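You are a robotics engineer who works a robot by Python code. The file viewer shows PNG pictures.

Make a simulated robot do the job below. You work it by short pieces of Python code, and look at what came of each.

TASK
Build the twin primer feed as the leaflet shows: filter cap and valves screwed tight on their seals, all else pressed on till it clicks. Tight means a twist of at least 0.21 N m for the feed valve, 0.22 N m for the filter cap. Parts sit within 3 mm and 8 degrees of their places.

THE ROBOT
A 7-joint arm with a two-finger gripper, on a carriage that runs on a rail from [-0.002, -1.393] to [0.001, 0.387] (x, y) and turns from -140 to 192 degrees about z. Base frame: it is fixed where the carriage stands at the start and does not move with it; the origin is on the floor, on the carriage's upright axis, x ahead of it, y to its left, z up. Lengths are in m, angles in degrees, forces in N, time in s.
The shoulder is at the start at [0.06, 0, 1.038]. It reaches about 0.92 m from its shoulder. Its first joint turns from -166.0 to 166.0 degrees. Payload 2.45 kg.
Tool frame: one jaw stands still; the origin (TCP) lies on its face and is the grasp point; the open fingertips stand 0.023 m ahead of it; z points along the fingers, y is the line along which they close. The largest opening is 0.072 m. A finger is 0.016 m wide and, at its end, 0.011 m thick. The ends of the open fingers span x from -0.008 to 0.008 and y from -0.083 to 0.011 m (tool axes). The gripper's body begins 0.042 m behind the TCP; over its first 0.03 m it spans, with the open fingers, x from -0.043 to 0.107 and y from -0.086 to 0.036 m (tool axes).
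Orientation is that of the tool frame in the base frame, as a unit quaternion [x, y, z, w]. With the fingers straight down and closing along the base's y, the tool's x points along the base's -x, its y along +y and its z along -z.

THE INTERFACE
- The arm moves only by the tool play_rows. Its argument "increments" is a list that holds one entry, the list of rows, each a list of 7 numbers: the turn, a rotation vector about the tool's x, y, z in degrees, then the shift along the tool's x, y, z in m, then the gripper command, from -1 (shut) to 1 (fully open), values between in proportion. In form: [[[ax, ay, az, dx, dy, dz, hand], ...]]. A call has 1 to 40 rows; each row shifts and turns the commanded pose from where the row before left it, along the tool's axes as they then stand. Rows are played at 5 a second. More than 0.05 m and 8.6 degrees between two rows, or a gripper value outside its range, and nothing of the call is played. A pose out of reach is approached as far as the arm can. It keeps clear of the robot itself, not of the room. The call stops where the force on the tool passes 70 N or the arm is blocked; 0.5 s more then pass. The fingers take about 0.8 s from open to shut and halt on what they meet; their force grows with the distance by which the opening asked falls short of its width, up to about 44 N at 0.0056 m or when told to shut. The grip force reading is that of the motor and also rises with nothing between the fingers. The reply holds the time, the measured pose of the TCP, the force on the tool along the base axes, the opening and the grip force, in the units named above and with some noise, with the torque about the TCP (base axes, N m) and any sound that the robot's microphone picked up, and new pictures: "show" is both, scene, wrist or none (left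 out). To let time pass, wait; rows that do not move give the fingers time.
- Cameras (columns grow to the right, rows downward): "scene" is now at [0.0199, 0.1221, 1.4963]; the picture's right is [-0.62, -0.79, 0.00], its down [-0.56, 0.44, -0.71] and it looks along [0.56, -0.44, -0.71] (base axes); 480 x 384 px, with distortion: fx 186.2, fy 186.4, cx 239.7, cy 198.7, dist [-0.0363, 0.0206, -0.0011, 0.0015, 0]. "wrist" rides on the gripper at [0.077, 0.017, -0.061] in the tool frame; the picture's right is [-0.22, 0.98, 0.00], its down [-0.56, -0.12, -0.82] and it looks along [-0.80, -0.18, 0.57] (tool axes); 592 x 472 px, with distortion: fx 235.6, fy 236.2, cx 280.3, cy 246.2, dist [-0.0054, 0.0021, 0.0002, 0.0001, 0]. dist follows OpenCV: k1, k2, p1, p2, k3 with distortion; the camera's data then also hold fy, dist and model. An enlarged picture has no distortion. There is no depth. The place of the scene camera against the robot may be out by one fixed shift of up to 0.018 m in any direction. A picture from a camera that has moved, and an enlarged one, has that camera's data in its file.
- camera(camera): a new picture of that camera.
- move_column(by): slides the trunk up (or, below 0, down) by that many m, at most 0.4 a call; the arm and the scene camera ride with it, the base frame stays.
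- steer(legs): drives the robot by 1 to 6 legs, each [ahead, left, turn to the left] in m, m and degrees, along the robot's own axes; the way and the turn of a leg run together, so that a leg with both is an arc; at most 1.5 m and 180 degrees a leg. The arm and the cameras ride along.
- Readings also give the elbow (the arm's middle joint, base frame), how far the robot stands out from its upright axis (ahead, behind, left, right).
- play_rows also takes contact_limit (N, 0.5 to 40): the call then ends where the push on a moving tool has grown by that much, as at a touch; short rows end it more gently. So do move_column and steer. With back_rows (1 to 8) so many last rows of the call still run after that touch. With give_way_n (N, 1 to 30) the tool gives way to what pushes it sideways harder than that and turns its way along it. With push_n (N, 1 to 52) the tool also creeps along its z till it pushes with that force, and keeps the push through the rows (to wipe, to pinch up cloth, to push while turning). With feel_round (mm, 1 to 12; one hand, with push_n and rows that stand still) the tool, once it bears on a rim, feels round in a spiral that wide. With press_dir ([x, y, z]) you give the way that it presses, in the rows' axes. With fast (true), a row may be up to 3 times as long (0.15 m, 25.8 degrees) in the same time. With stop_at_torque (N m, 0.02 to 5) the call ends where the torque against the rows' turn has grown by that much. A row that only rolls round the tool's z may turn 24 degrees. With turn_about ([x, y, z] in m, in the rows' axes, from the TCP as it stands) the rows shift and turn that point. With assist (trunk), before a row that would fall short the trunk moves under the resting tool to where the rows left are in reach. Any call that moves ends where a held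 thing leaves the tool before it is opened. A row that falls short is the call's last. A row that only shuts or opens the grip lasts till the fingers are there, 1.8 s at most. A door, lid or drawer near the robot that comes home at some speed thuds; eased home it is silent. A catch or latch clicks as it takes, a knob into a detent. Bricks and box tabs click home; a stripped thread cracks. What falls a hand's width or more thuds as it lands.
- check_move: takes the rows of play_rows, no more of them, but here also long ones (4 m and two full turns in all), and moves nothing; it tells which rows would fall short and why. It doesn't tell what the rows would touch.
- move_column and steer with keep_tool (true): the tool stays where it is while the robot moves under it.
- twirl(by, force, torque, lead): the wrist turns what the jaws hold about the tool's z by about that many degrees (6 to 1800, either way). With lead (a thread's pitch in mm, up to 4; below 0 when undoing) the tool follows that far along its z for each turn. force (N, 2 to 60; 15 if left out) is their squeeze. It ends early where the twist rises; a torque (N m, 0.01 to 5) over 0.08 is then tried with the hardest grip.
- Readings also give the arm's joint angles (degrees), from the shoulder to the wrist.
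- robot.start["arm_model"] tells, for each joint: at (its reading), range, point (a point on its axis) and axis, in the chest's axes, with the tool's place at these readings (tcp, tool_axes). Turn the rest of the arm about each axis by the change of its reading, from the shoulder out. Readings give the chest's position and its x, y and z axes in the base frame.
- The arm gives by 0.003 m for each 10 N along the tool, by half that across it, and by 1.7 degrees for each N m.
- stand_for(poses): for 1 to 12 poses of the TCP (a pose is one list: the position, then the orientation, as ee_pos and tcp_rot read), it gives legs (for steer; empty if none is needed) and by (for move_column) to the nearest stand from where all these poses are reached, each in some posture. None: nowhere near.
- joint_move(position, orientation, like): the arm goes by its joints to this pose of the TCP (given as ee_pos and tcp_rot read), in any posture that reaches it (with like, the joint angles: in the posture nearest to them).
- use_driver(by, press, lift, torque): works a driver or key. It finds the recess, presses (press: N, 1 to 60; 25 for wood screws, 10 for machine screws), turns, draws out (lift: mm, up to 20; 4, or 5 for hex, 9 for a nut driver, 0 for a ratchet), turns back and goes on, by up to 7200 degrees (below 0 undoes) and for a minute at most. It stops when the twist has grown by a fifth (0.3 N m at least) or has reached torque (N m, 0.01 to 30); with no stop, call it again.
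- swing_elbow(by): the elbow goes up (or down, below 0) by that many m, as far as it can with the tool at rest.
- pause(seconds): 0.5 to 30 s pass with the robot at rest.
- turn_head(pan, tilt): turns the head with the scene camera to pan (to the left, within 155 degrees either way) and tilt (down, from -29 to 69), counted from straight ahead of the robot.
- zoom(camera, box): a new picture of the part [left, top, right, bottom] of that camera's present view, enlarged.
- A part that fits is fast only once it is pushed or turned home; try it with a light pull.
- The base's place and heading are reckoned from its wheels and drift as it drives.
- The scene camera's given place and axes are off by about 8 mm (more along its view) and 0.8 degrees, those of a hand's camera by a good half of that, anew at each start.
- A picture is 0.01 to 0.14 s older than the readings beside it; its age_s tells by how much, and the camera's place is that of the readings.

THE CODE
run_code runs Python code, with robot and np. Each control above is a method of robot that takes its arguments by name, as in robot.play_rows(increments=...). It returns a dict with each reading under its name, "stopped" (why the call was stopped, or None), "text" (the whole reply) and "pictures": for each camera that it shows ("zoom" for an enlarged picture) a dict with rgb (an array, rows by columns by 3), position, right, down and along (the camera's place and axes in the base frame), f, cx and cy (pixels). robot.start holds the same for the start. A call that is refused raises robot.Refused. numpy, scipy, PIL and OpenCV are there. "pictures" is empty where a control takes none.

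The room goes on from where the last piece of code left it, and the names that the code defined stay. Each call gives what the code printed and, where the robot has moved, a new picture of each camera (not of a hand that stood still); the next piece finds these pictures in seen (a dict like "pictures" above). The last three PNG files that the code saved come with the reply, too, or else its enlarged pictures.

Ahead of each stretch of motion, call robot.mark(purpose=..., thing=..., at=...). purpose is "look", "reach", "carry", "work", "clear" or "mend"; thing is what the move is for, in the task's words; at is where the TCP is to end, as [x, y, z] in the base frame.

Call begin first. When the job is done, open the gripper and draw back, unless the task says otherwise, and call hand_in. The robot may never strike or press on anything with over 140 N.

Request:
begin()

```text
The code runs in /workdir/runs/start0.
time_s: 0.0
ee_pos: [0.2119, -0.3818, 1.1041]
tcp_rot: [0.0, 1.0, 0.0, 0.0]
wrist_force: [0.4, -0.8, -0.7]
torque: [-0.03, -0.01, -0.03]
finger_gap: 0.072
grasp_force: 0.0
joint angles: [39.4, 13.3, -34.1, 111.5, -9.8, 67.7, -96.0]
elbow: [0.1419, -0.0961, 1.423]
trunk travel left (down, up): [-0.521, 0.069]
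robot x, y, heading: [0.0013, -0.0027, 0.0]
stands out: [0.267, 0.228, 0.597, 1.603]
chest position: [0.0003, -0.0006, 1.0387]
chest axes: [[1.0, 0.0, 0.0], [0.0, 1.0, 0.0], [0.0, 0.0, 1.0]]
head pan, tilt: [-38.0, 45.0]
at 0 s; pictures: scene, wrist
```

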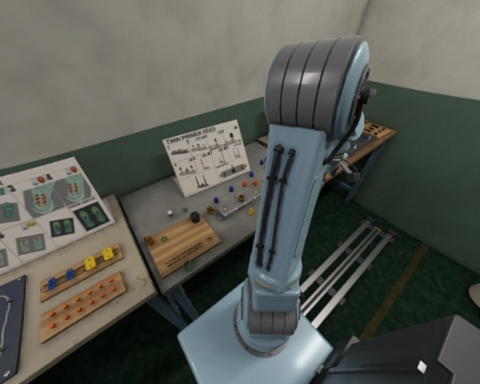

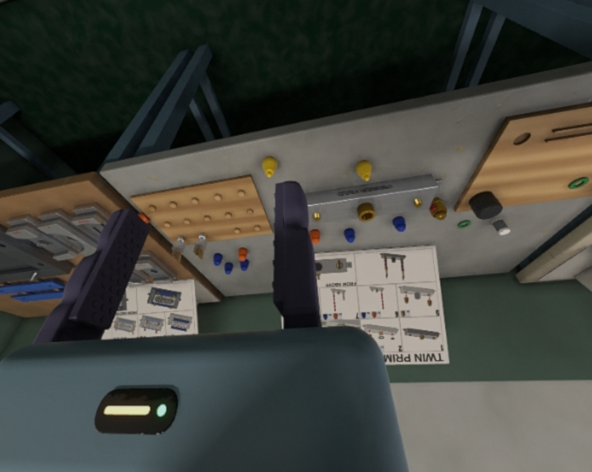

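```python
from PIL import Image
print({k:(v if k not in('pictures','text') else '...') for k,v in robot.start.items()})
def save(p,name):
    Image.fromarray(p['rgb']).save(name)
z=robot.zoom(camera='scene',box=[155,112,260,200]); p=z['pictures']['zoom']; print(p['rgb'].shape); save(p,'a.png')
z=robot.zoom(camera='scene',box=[140,170,280,282]); save(z['pictures']['zoom'],'b.png')
z=robot.zoom(camera='wrist',box=[300,240,460,370]); Image.fromarray(z['pictures']['zoom']['rgb'][::-1,::-1]).save('c.png')
```

```text
{'stopped': None, 'text': '...', 'time_s': 0.0, 'ee_pos': [0.2119, -0.3818, 1.1041], 'tcp_rot': [0.0, 1.0, 0.0, 0.0], 'wrist_force': [0.4, -0.8, -0.7], 'torque': [-0.03, -0.01, -0.03], 'finger_gap': 0.072, 'grasp_force': 0.0, 'joint angles': [39.4, 13.3, -34.1, 111.5, -9.8, 67.7, -96.0], 'elbow': [0.1419, -0.0961, 1.423], 'trunk travel left (down, up)': [-0.521, 0.069], 'robot x, y, heading': [0.0013, -0.0027, 0.0], 'stands out': [0.267, 0.228, 0.597, 1.603], 'chest position': [0.0003, -0.0006, 1.0387], 'chest axes': [[1.0, 0.0, 0.0], [0.0, 1.0, 0.0], [0.0, 0.0, 1.0]], 'head pan, tilt': [-38.0, 45.0], 'pictures': '...', 'arm_model': {'at': [39.43, 13.33, -34.07, 111.47, -9.76, 67.71, -96.04], 'range': [[-164.0, 164.0], [-84.0, 118.0], [-147.0, 147.0], [2.0, 147.0], [-164.0, 164.0], [-164.0, 164.0], [-172.0, 172.0]], 'point': [[0.06, 0.0, -0.1684], [0.06, 0.0, 0.0], [0.0817, -0.0178, 0.1185], [0.1425, -0.0956, 0.3876], [0.1716, -0.1996, 0.3642], [0.212, -0.3816, 0.2466], [0.212, -0.3816, 0.1766]], 'axis': [[0.0, 0.0, -1.0], [0.6351, 0.7725, 0.0], [0.1781, -0.1464, 0.9731], [0.9471, 0.2937, -0.1291], [0.1832, -0.8255, -0.5339], [0.8612, -0.0914, -0.5], [0.0002, -0.0008, -1.0]], 'slides': [False, False, False, False, False, False, False], 'tcp': [0.212, -0.3817, 0.065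], 'tool_axes': [[-1.0, -0.0001, -0.0002], [-0.0001, 1.0, -0.0008], [0.0002, -0.0008, -1.0]]}}
(384, 480, 3)
at 0 s; pictures: a.png, b.png, c.png
```

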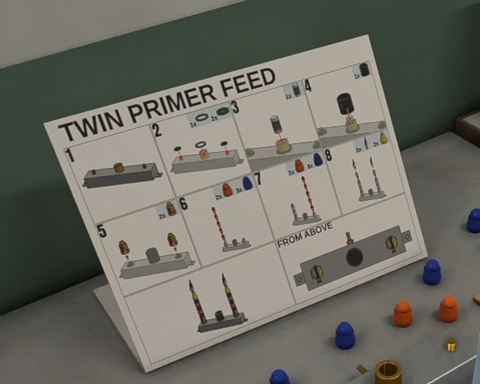

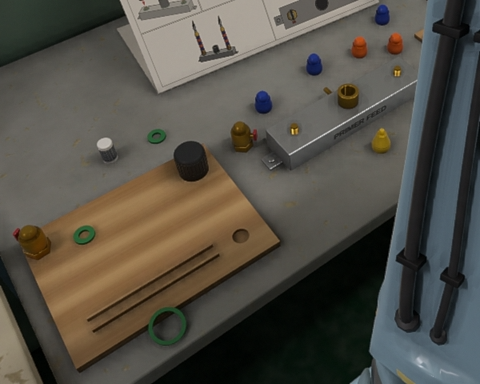

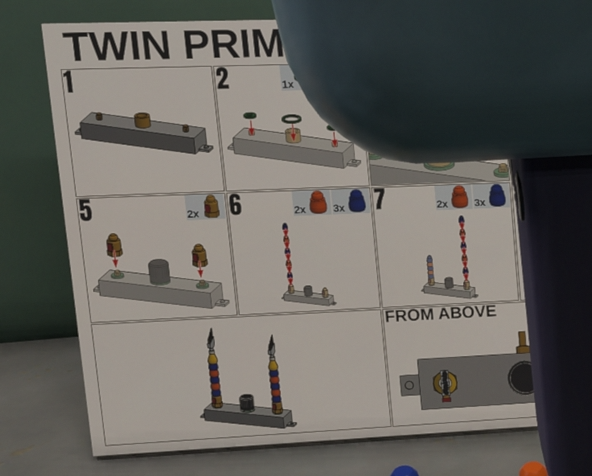

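```python
def zoom(cam,box,name,flip=False,scale=2):
    z=robot.zoom(camera=cam,box=list(box)); p=z['pictures']['zoom']
    a=p['rgb'][::-1,::-1] if flip else p['rgb']
    im=Image.fromarray(a); im=im.resize((im.width*scale,im.height*scale),Image.LANCZOS); im.save(name)
    return p
zoom('scene',[165,120,215,160],'a.png')
zoom('scene',[200,120,250,160],'b.png')
zoom('scene',[185,150,255,200],'c.png')
```

```text
at 0 s; pictures: a.png, b.png, c.png
```

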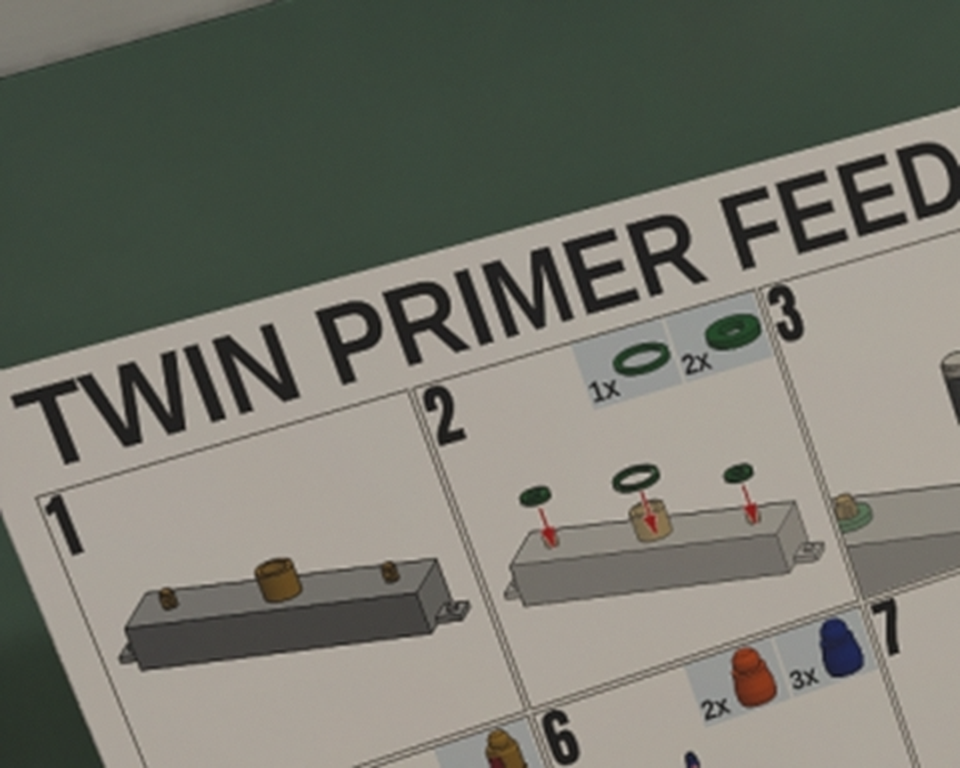

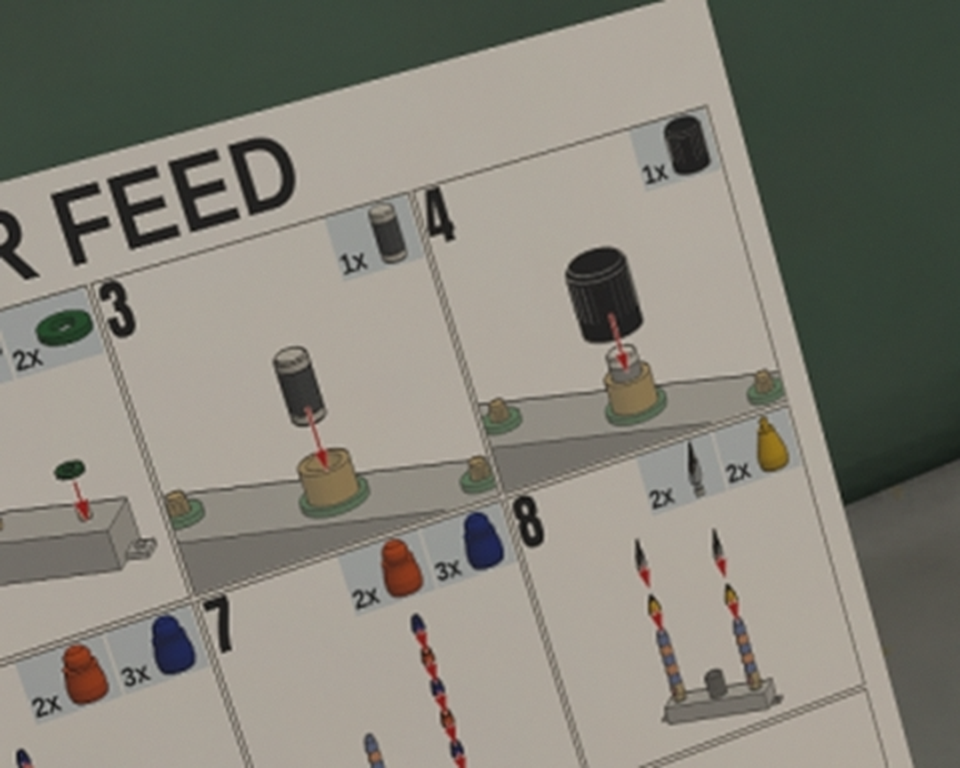

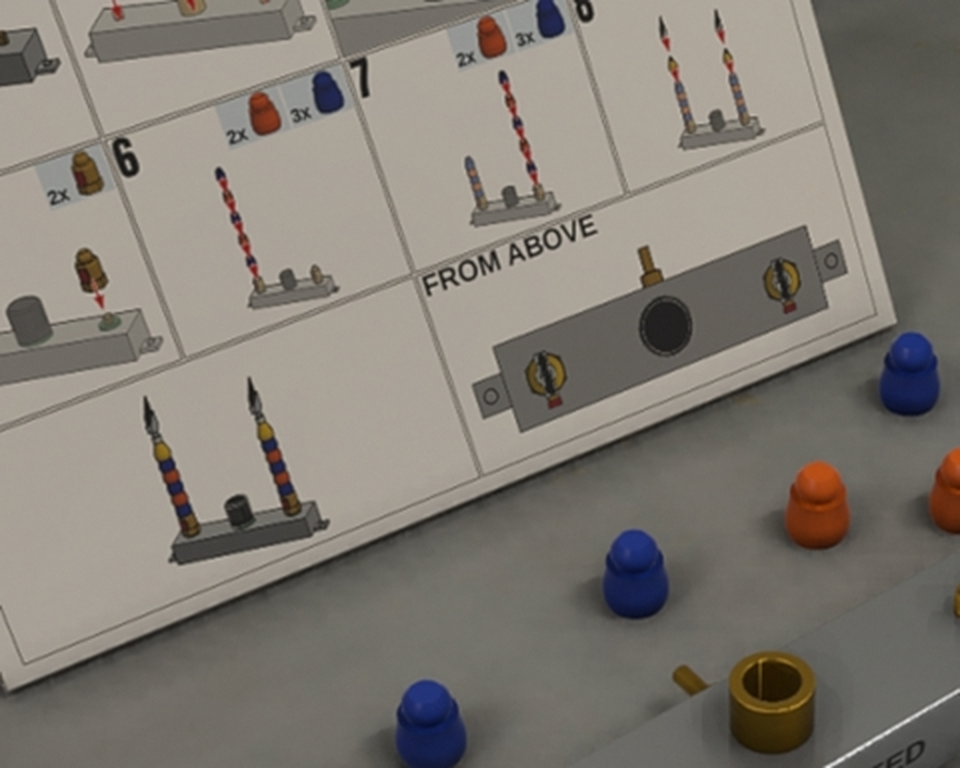

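```python
zoom('wrist',[375,250,450,310],'a.png',True)
zoom('wrist',[325,270,400,330],'b.png',True)
zoom('wrist',[305,240,380,300],'c.png',True)
```

```text
at 0 s; pictures: a.png, b.png, c.png
```

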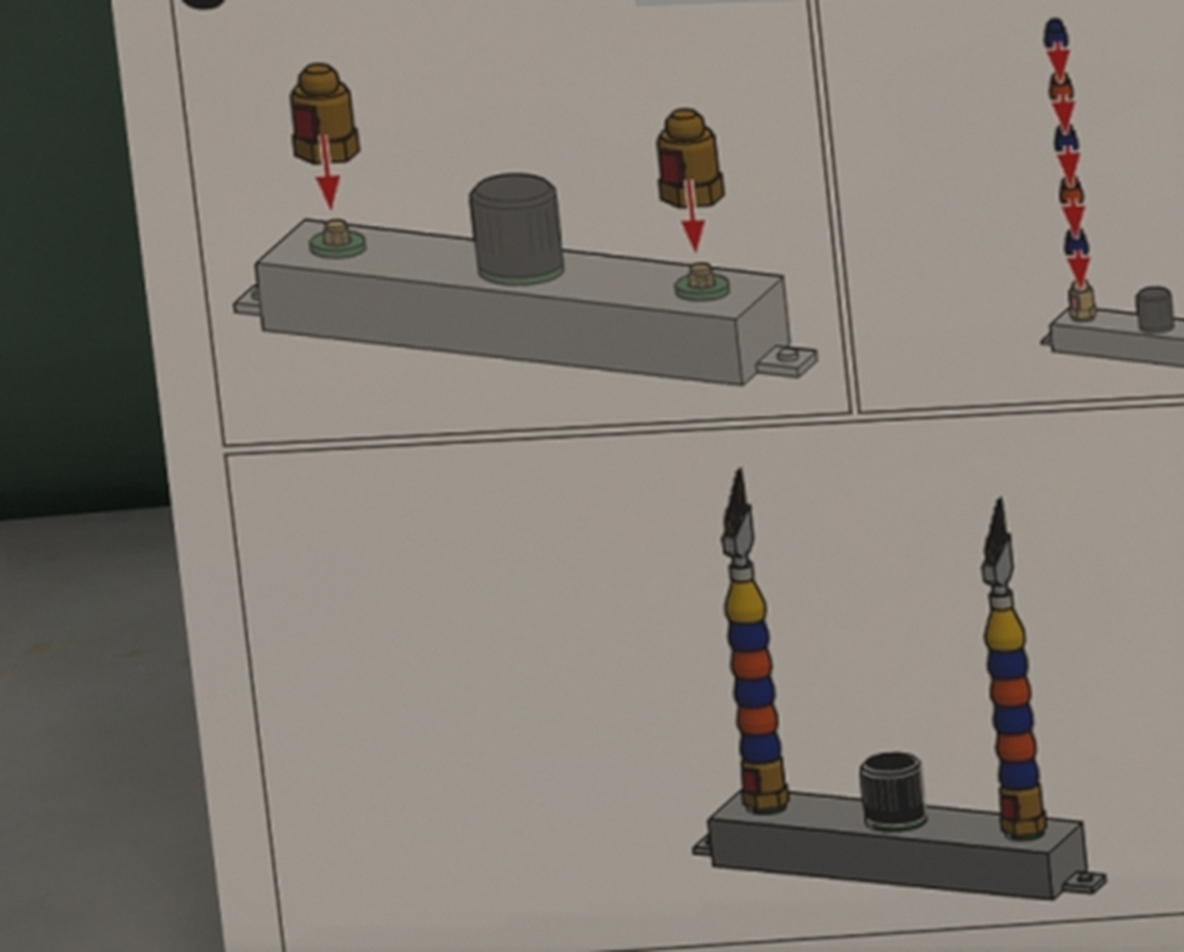

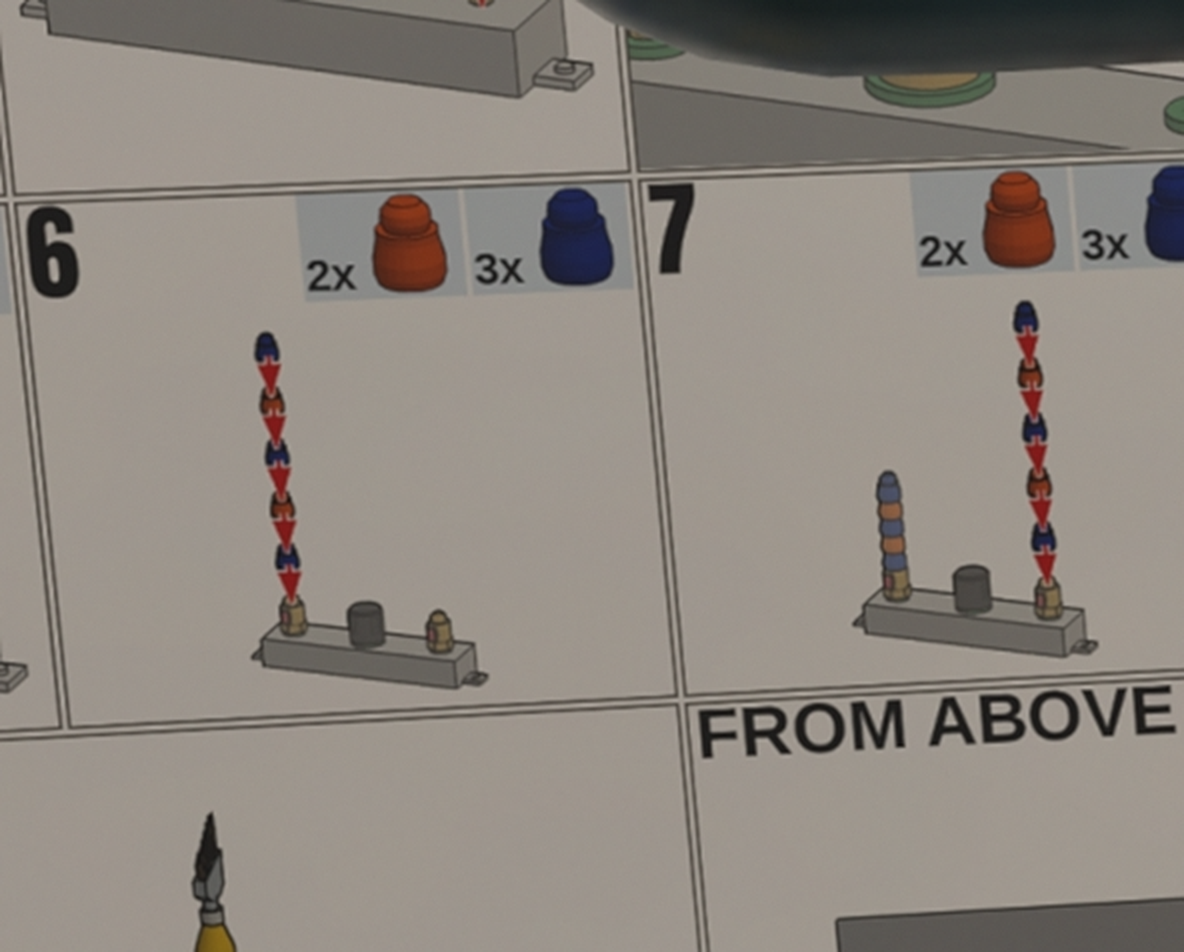

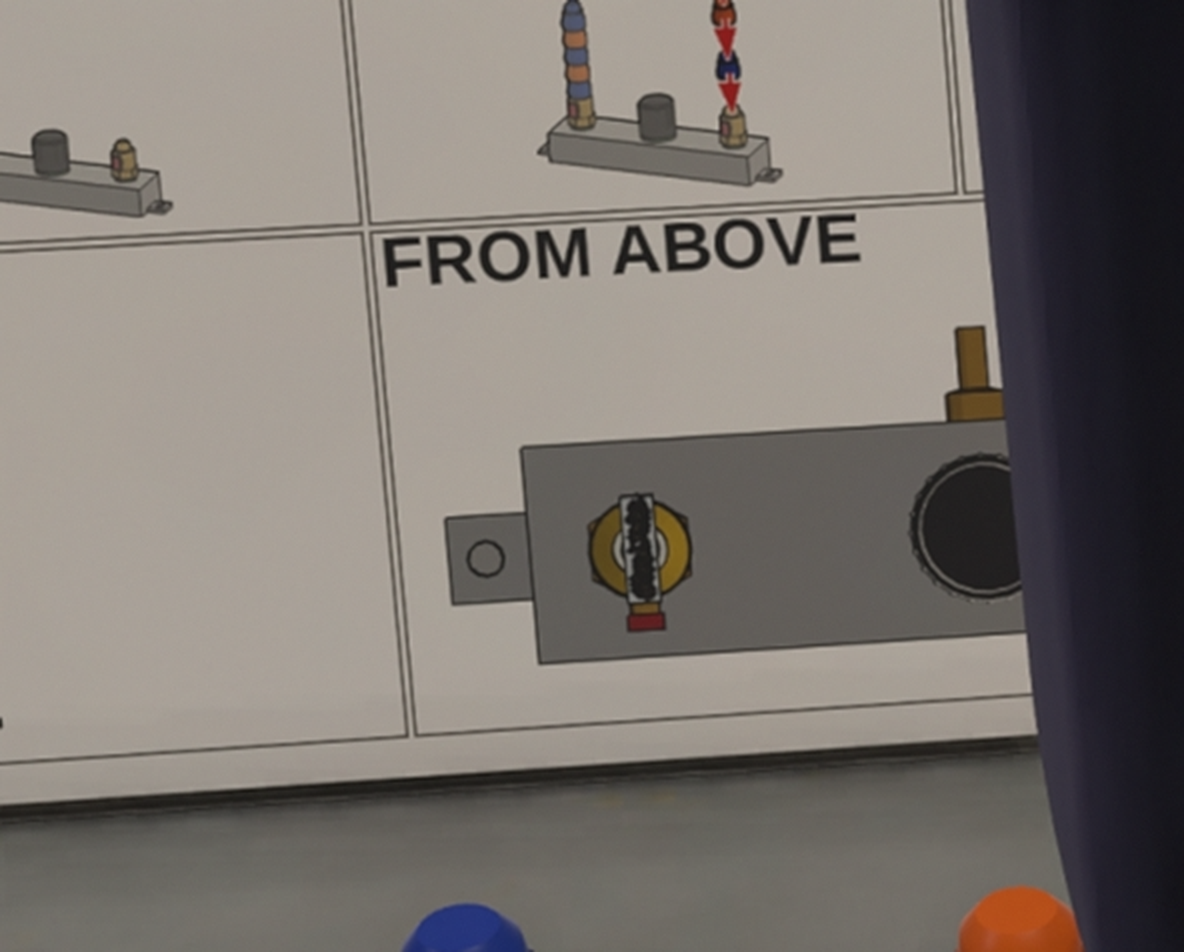

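```python
zoom('wrist',[140,170,290,290],'a.png',True)
zoom('wrist',[290,145,440,265],'b.png',True)
zoom('wrist',[420,110,592,250],'c.png',True)
```

```text
at 0 s; pictures: a.png, b.png, c.png
```

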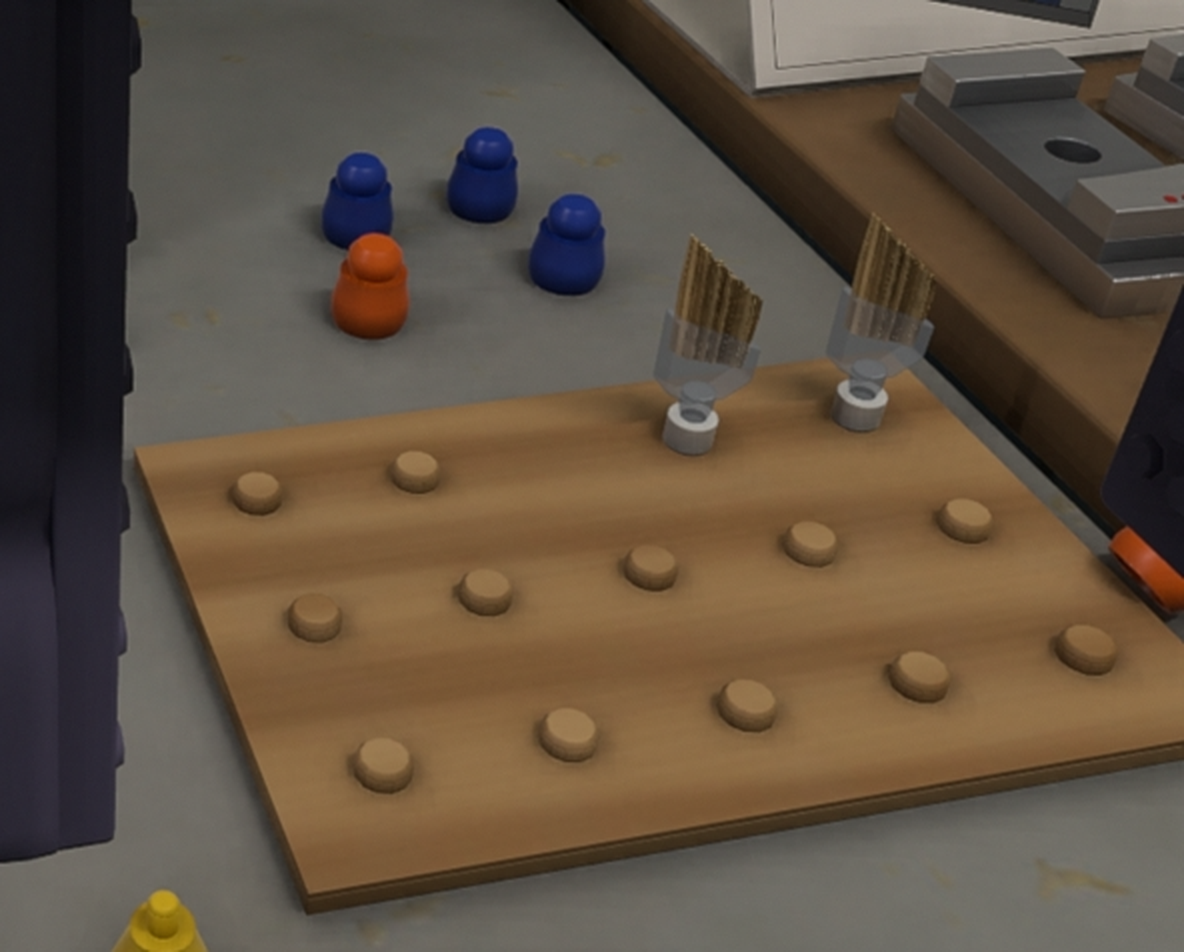

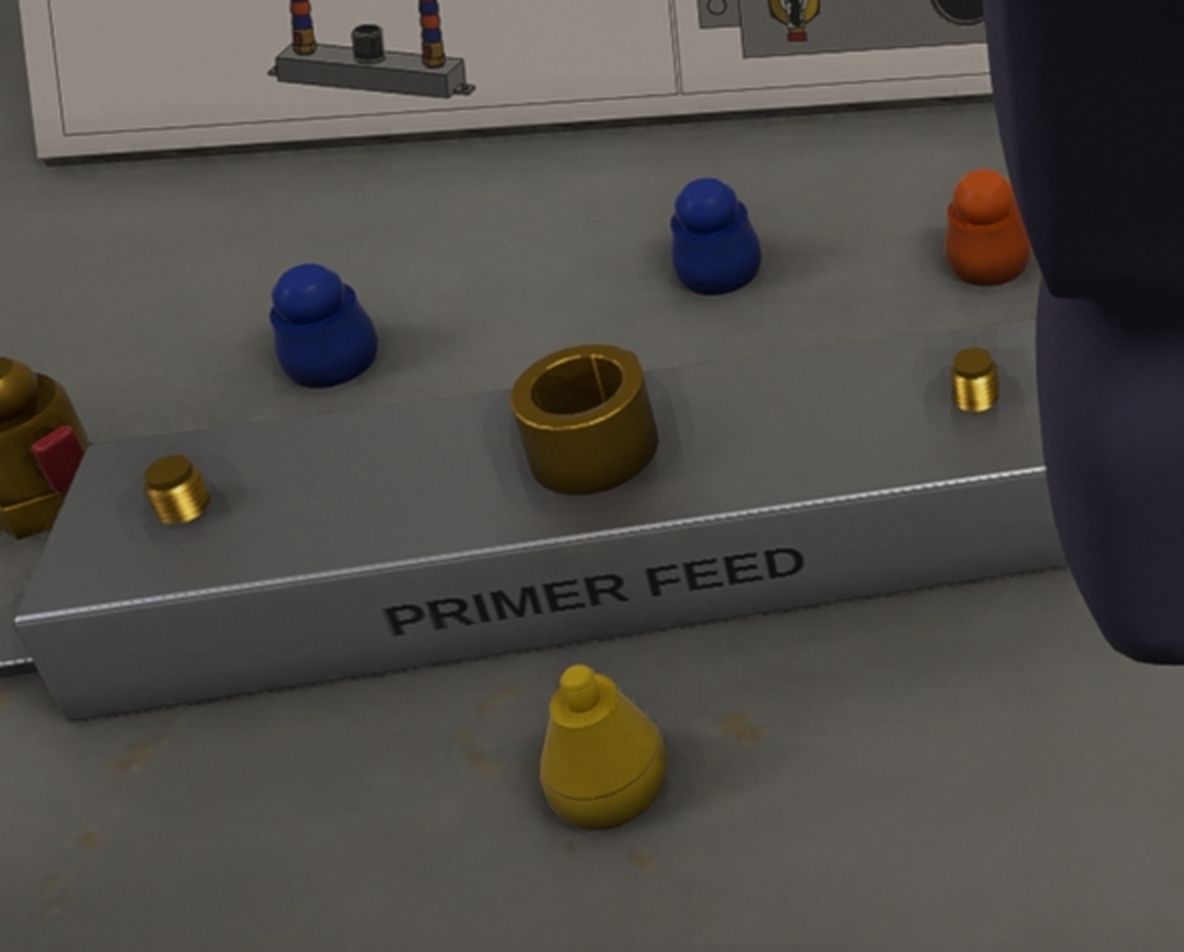

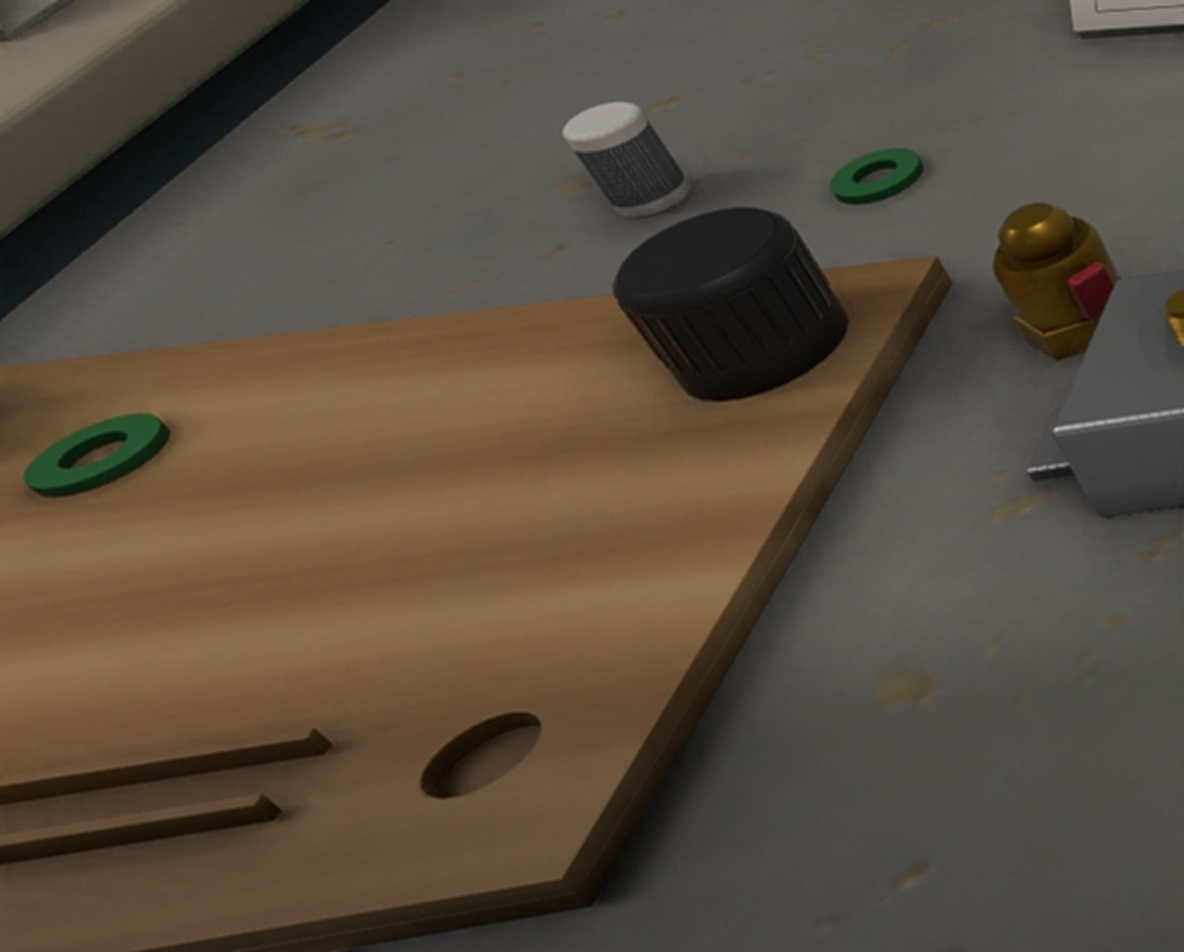

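```python
import cv2
from scipy.spatial.transform import Rotation as Rot
from scipy.optimize import least_squares
np.set_printoptions(precision=4,suppress=True,linewidth=160)
def zoom(cam,box,name=None,flip=False,scale=2):
    z=robot.zoom(camera=cam,box=[float(b) for b in box]); p=z['pictures']['zoom']
    if name:
        a=p['rgb'][::-1,::-1] if flip else p['rgb']
        im=Image.fromarray(a); im=im.resize((im.width*scale,im.height*scale),Image.LANCZOS); im.save(name)
    return p
zs1=zoom('scene',[140,225,210,281],'a.png')
zs2=zoom('scene',[160,190,230,246],'b.png')
zs3=zoom('scene',[205,165,275,221],'c.png')
for p in (zs1,robot.start['pictures']['scene'],robot.start['pictures']['wrist']): print({k:v for k,v in p.items() if k!='rgb'})
```

```text
{'position': array([0.0199, 0.1221, 1.4963]), 'right': array([-0.6156, -0.788 ,  0.    ]), 'down': array([-0.5569,  0.4351, -0.7075]), 'along': array([ 0.5575, -0.4356, -0.7067]), 'f': 1248.8, 'cx': 679.8, 'cy': -176.8, 'age_s': 0.026}
{'position': array([0.0199, 0.1221, 1.4963]), 'right': array([-0.6156, -0.788 ,  0.    ]), 'down': array([-0.5569,  0.4351, -0.7075]), 'along': array([ 0.5575, -0.4356, -0.7067]), 'f': 186.2, 'cx': 239.7, 'cy': 198.7, 'fy': 186.4, 'dist': array([-0.0363,  0.0206, -0.0011,  0.0015,  0.    ]), 'model': 'radial', 'age_s': 0.026}
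{'position': array([ 0.135 , -0.3657,  1.165 ]), 'right': array([ 0.2163,  0.9764, -0.0008]), 'down': array([ 0.5593, -0.1232,  0.8198]), 'along': array([ 0.8003, -0.1777, -0.5728]), 'f': 235.6, 'cx': 280.3, 'cy': 246.2, 'fy': 236.2, 'dist': array([-0.0054,  0.0021,  0.0002,  0.0001,  0.    ]), 'model': 'radial', 'age_s': 0.029}
at 0 s; pictures: a.png, b.png, c.png
```

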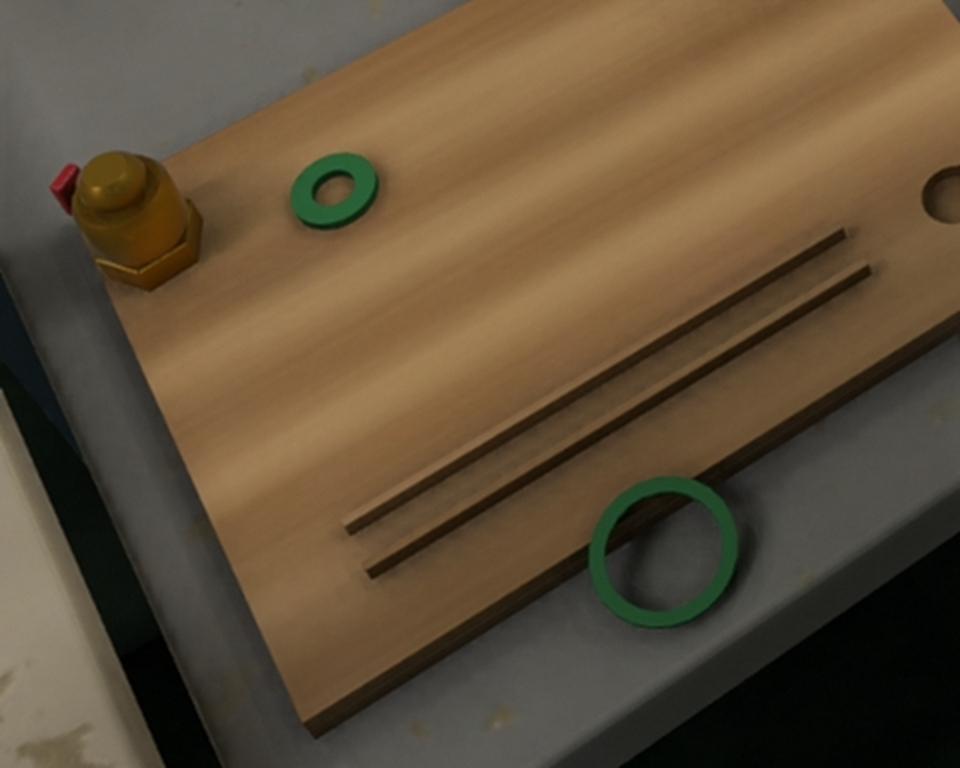

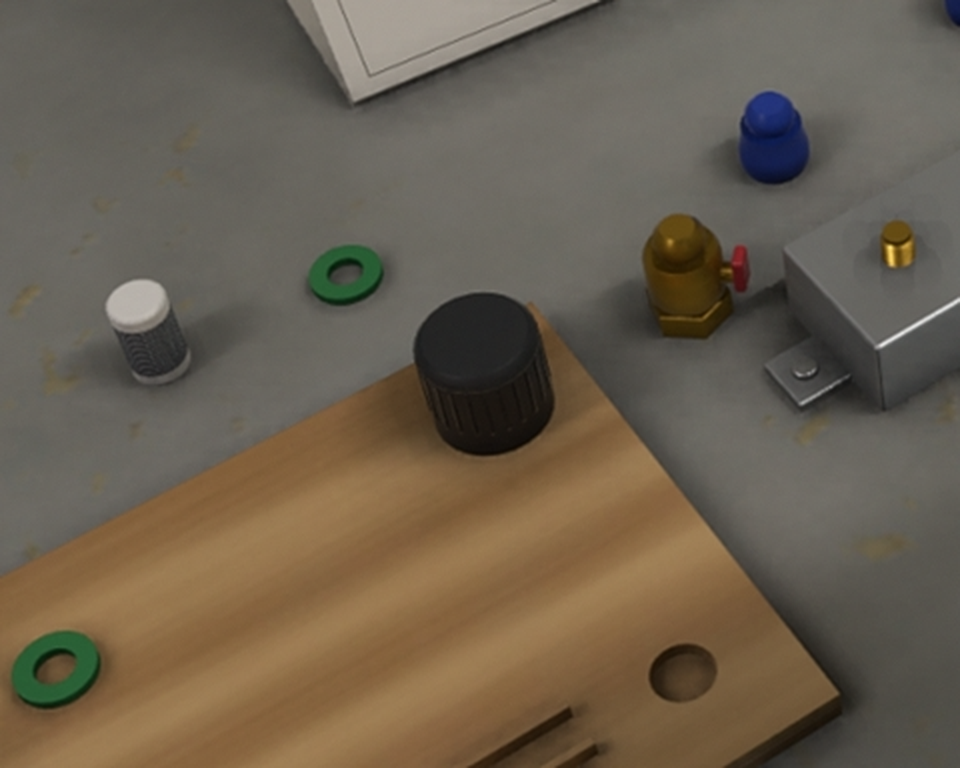

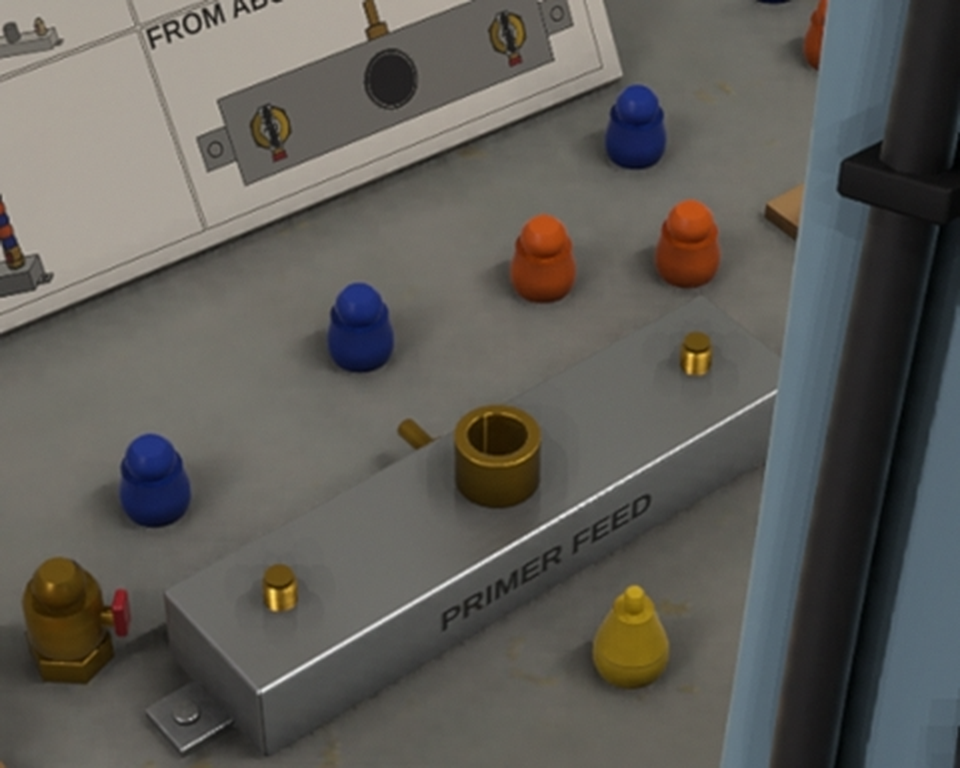

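```python
class View:
    def __init__(s,p,flip=False,scale=2):
        s.p=p; s.flip=flip; s.scale=scale; s.H,s.W=p['rgb'].shape[:2]
        s.o=np.array(p['position'],float)
        R=np.stack([p['right'],p['down'],p['along']],1).astype(float)
        u,_,vt=np.linalg.svd(R); s.R=u@vt
        s.K=np.array([[p['f'],0,p['cx']],[0,p.get('fy',p['f']),p['cy']],[0,0,1.]])
        s.dist=np.array(p.get('dist',np.zeros(5)),float)
    def raw(s,u,v):
        u=(u+.5)/s.scale-.5; v=(v+.5)/s.scale-.5
        if s.flip: u=s.W-1-u; v=s.H-1-v
        return u,v
    def ray(s,u,v):
        u,v=s.raw(u,v)
        q=cv2.undistortPoints(np.array([[[u,v]]],float),s.K,s.dist)[0,0]
        d=s.R@np.array([q[0],q[1],1.]); return d/np.linalg.norm(d)
    def atz(s,u,v,z):
        d=s.ray(u,v); return s.o+d*(z-s.o[2])/d[2]
    def proj(s,P):
        P=np.atleast_2d(P); c=(P-s.o)@s.R
        q=cv2.projectPoints(c,np.zeros(3),np.zeros(3),s.K,s.dist)[0][:,0]
        if s.flip: q=np.array([s.W-1,s.H-1])-q
        return (q+.5)*s.scale-.5
def tri(*obs):
    A=np.zeros((3,3));b=np.zeros(3);L=[]
    for V,u,v in obs:
        d=V.ray(u,v);M=np.eye(3)-np.outer(d,d);A+=M;b+=M@V.o;L.append((M,V.o))
    P=np.linalg.solve(A,b); return P,np.round([np.linalg.norm(M@(P-o)) for M,o in L],4)
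S1,S2,S3=View(zs1),View(zs2),View(zs3)
W1=View(zoom('wrist',[140,170,290,290]),True);W2=View(zoom('wrist',[290,145,440,265]),True);W3=View(zoom('wrist',[420,110,592,250]),True)
for n,o in dict(studL=((S3,280,574),(W2,172,470)),studR=((S3,697,342),(W2,974,362)),boss=((S3,498,434),(W2,577,386)),
 cornerTop=((S3,262,691),(W2,18,621)),cornerBot=((S3,268,753),(W2,72,718)),
 blue1=((S3,152,458),(W2,308,294)),blue2=((S3,358,305),(W2,706,206)),or1=((S3,544,236),(W2,982,197)),yel=((S3,634,593),(W2,579,678)),
 ringT=((S2,345,271),(W3,876,172)),ringB=((S2,56,665),(W3,96,450)),filt=((S2,137,301),(W3,602,122)),cap=((S2,477,336),(W3,702,250)),
 boardc=((S2,838,694),(W3,563,880)),boardc2=((S2,843,712),(W3,594,905)),valve=((S2,678,226),(W3,1030,216))).items():
    print(n,*tri(*o))
```

```text
studL [ 0.5137 -0.1825  0.8525] [0.0106 0.0106]
studR [ 0.5201 -0.3757  0.8451] [0.0109 0.0109]
boss [ 0.5159 -0.2777  0.8594] [0.0108 0.0108]
cornerTop [ 0.4826 -0.1537  0.8413] [0.0108 0.0108]
cornerBot [ 0.4821 -0.154   0.8083] [0.0113 0.0113]
blue1 [ 0.6094 -0.1895  0.8288] [0.0102 0.0102]
blue2 [ 0.6353 -0.301   0.8244] [0.0106 0.0106]
or1 [ 0.6253 -0.3866  0.8218] [0.0109 0.0109]
yel [ 0.4402 -0.2794  0.8401] [0.0115 0.0115]
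ringT [ 0.6541 -0.0351  0.8095] [0.0101 0.0101]
ringB [0.5466 0.1101 0.8251] [0.0096 0.0096]
filt [0.6557 0.034  0.8415] [0.0095 0.0095]
cap [ 0.5571 -0.0455  0.8578] [0.0093 0.0093]
boardc [ 0.3908 -0.0754  0.8206] [0.011 0.011]
boardc2 [ 0.3906 -0.0763  0.81  ] [0.011 0.011]
valve [ 0.5646 -0.1254  0.8498] [0.0101 0.0101]
at 0 s; pictures: 017_zoom.png, 018_zoom.png, 019_zoom.png
```

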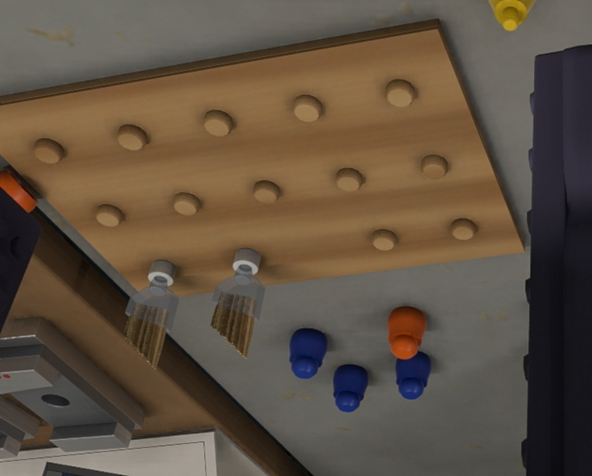

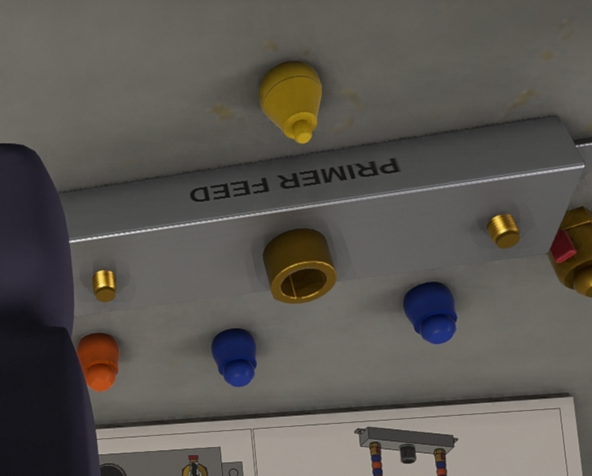

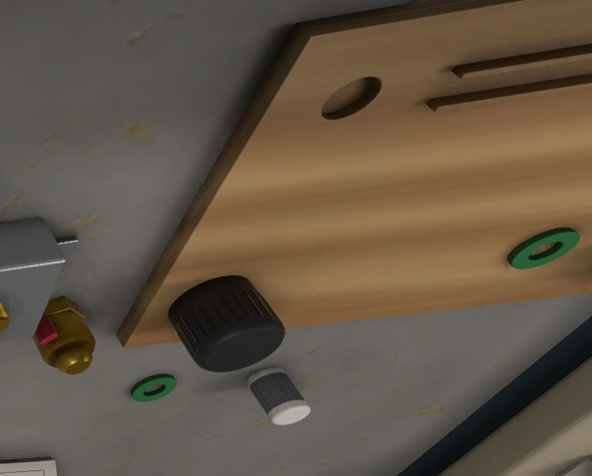

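```python
pf=zoom('wrist',[20,140,340,396],'a.png',False)
VF=View(pf)
def pose(r):
    return np.array(r['ee_pos'],float),Rot.from_quat(r['tcp_rot']).as_matrix()
p0,R0=pose(robot.start)
print('cam in tool',R0.T@(VF.o-p0)); print(R0.T@VF.R)
im=cv2.cvtColor(np.array(Image.open('a.png')),cv2.COLOR_RGB2BGR)
def dot(im,V,P,c=(0,0,255),r=3):
    for q in V.proj(P): cv2.circle(im,(int(round(q[0])),int(round(q[1]))),r,c,-1)
def line(im,V,A,B,c=(0,255,0)):
    q=V.proj(np.array([A,B])); cv2.line(im,tuple(np.round(q[0]).astype(int)),tuple(np.round(q[1]).astype(int)),c,1,cv2.LINE_AA)
T=lambda *v:p0+R0@np.array(v)
for y0,y1 in((0,0.011),(-0.072,-0.083)):
    for x in(-.008,.008):
        line(im,VF,T(x,y0,0.023),T(x,y1,0.023)); line(im,VF,T(x,y0,0.023),T(x,y0,-0.03),(0,255,255))
    for y in(y0,y1): line(im,VF,T(-.008,y,.023),T(.008,y,.023))
dot(im,VF,T(0,0,0))
cv2.imwrite('b.png',im)
pf2=zoom('wrist',[240,170,340,250],'c.png',False)
```

```text
cam in tool [ 0.0769  0.0161 -0.0609]
[[-0.2163 -0.5593 -0.8003]
 [ 0.9763 -0.1232 -0.1777]
 [ 0.0008 -0.8197  0.5727]]
at 0 s; pictures: a.png, b.png, c.png
```

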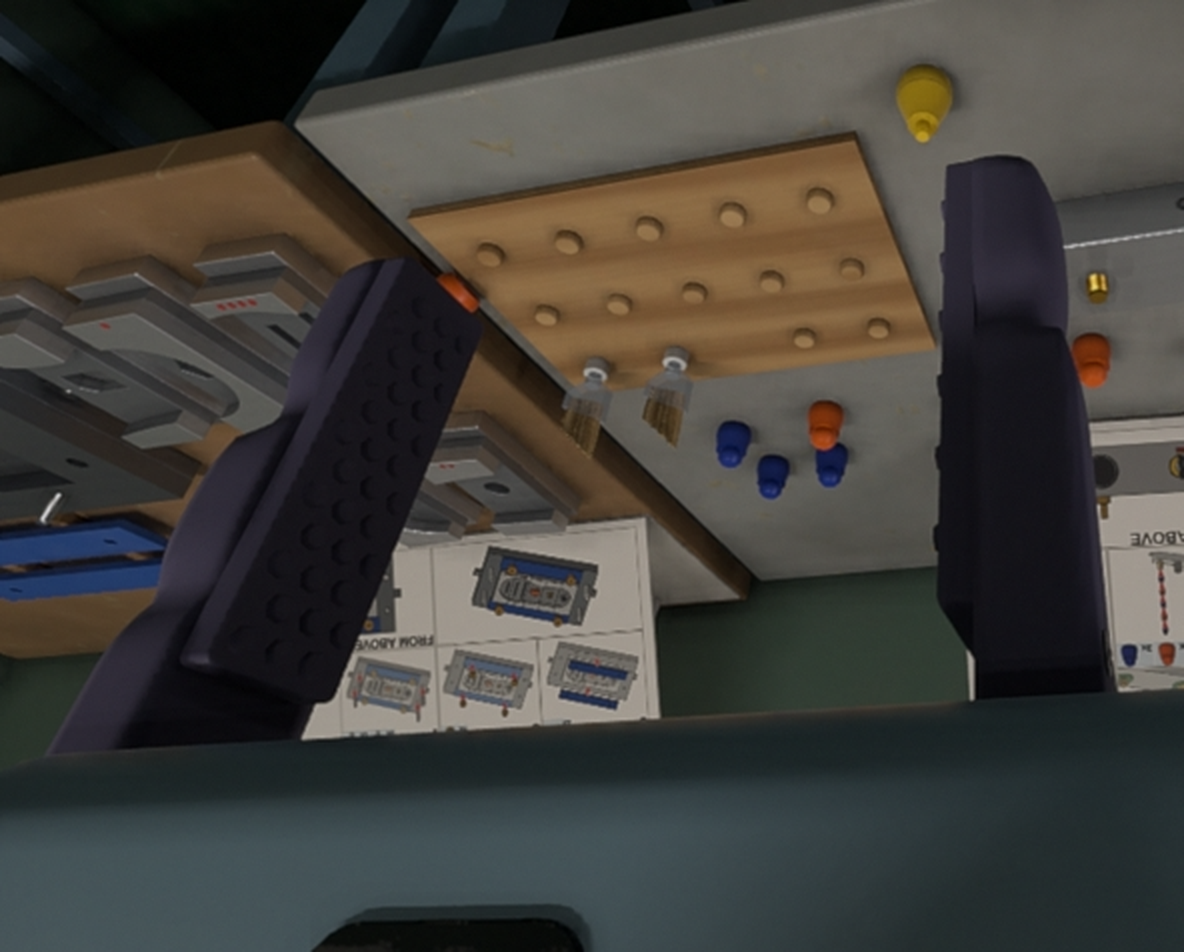

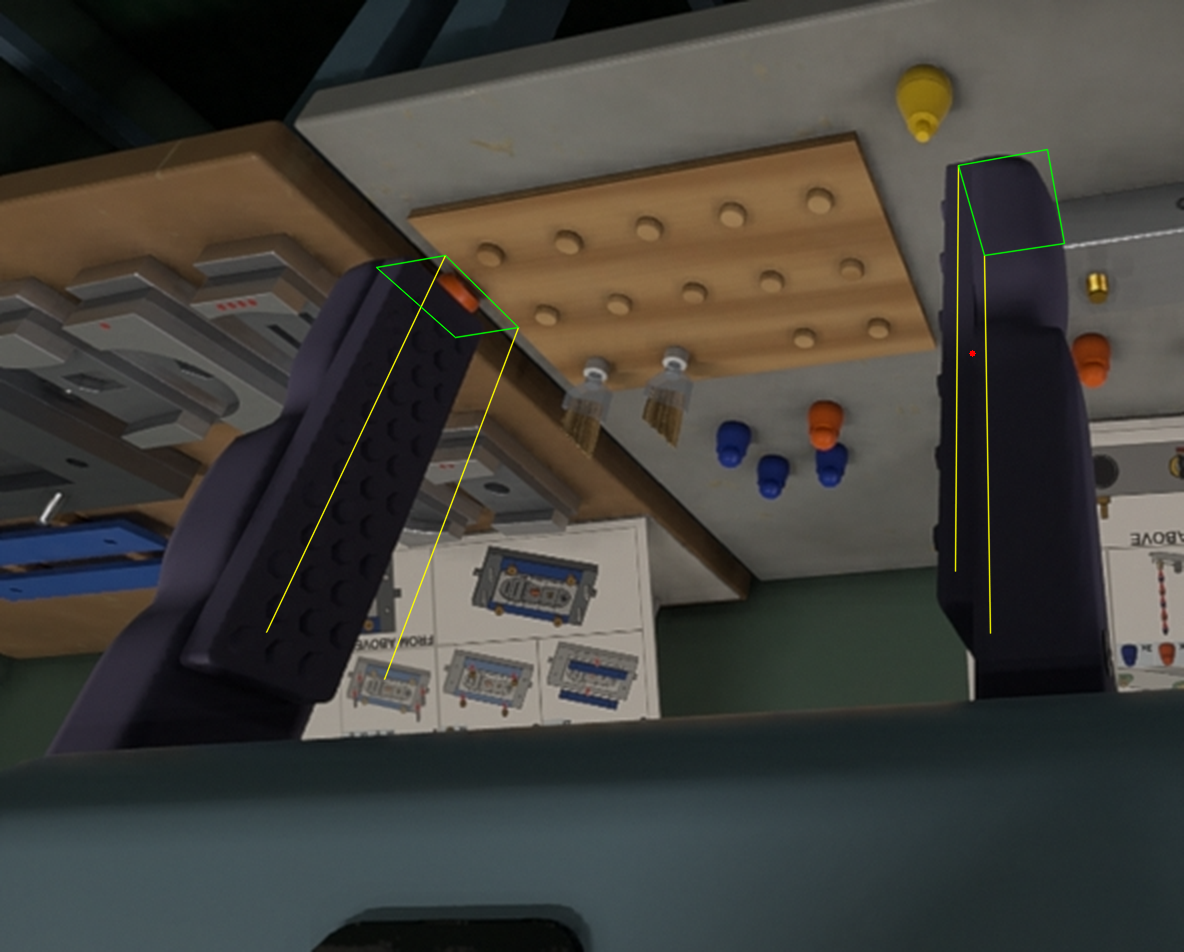

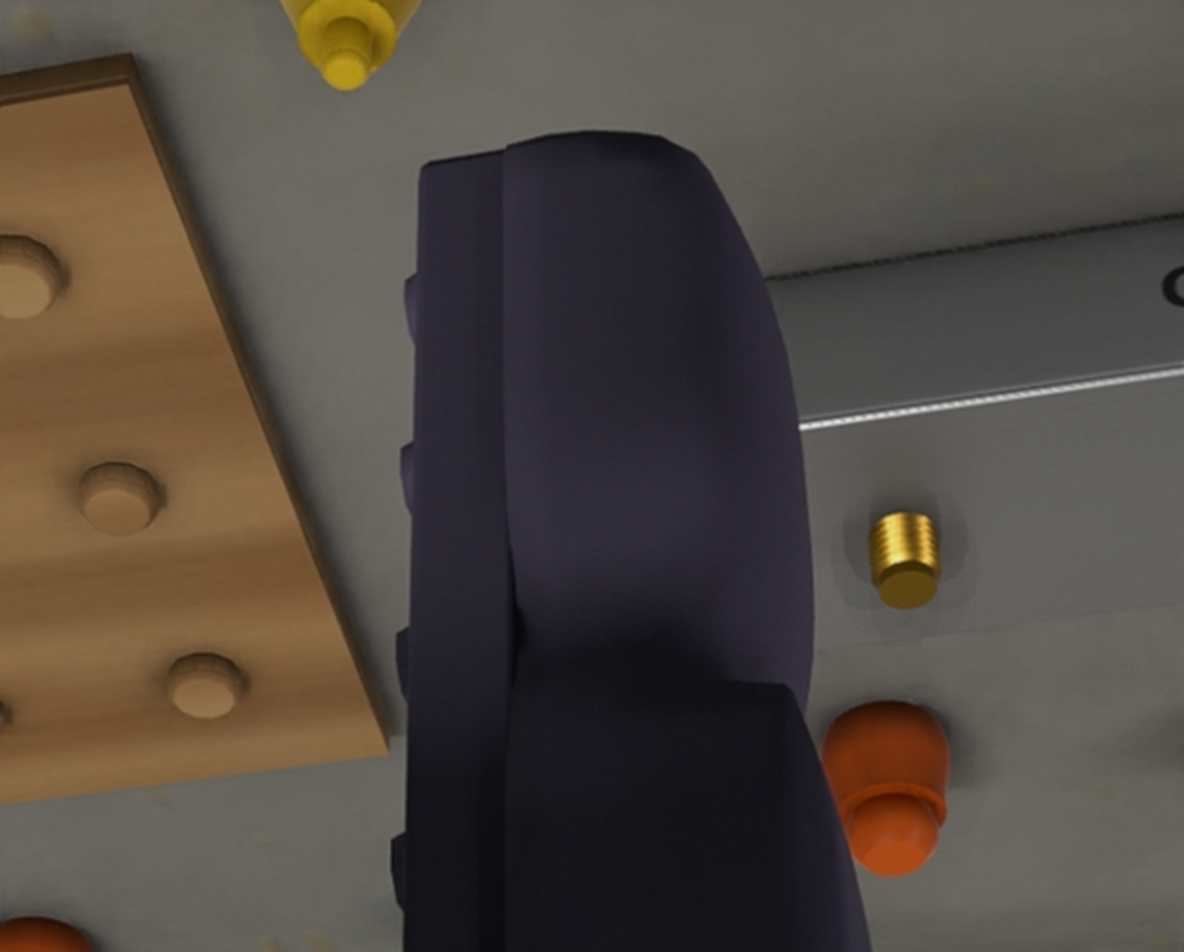

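```python
import time
t=time.time()
for i in range(4):
    r=robot.camera(camera='wrist'); p=r['pictures']['wrist']
    print([k for k in r.keys()] if i==0 else '', r.get('ee_pos'),r.get('tcp_rot'),p['position'],p['along'],p['right'])
print(time.time()-t); print(r['text'])
t=time.time()
r=robot.zoom(camera='wrist',box=[0,0,296,236]); print(r['text']); print(time.time()-t)
print({k:v for k,v in r['pictures']['zoom'].items() if k!='rgb'})
import os; print(os.cpu_count(), os.listdir('.'))
```

```text
['stopped', 'text', 'taken', 'pictures'] None None [ 0.135  -0.3657  1.165 ] [ 0.8003 -0.1777 -0.5728] [ 0.2163  0.9764 -0.0008]
 None None [ 0.135  -0.3657  1.165 ] [ 0.8003 -0.1777 -0.5728] [ 0.2163  0.9764 -0.0008]
 None None [ 0.135  -0.3657  1.165 ] [ 0.8003 -0.1777 -0.5728] [ 0.2163  0.9764 -0.0008]
 None None [ 0.135  -0.3657  1.165 ] [ 0.8003 -0.1777 -0.5728] [ 0.2163  0.9764 -0.0008]
4.170230388641357
taken
1.99 times; it has an f, cx and cy of its own
0.9504213333129883
{'position': array([ 0.135 , -0.3657,  1.165 ]), 'right': array([ 0.2163,  0.9764, -0.0008]), 'down': array([ 0.5593, -0.1232,  0.8198]), 'along': array([ 0.8003, -0.1777, -0.5728]), 'f': 469.5, 'cx': 560.5, 'cy': 493.9, 'age_s': 0.029}
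2 ['now.json', '.link', '.new', 'a.png', '.mark', 'c.png', '.shown', 'printed.txt', 'pics', 'b.png']
at 0 s; pictures: 026_zoom.png
```

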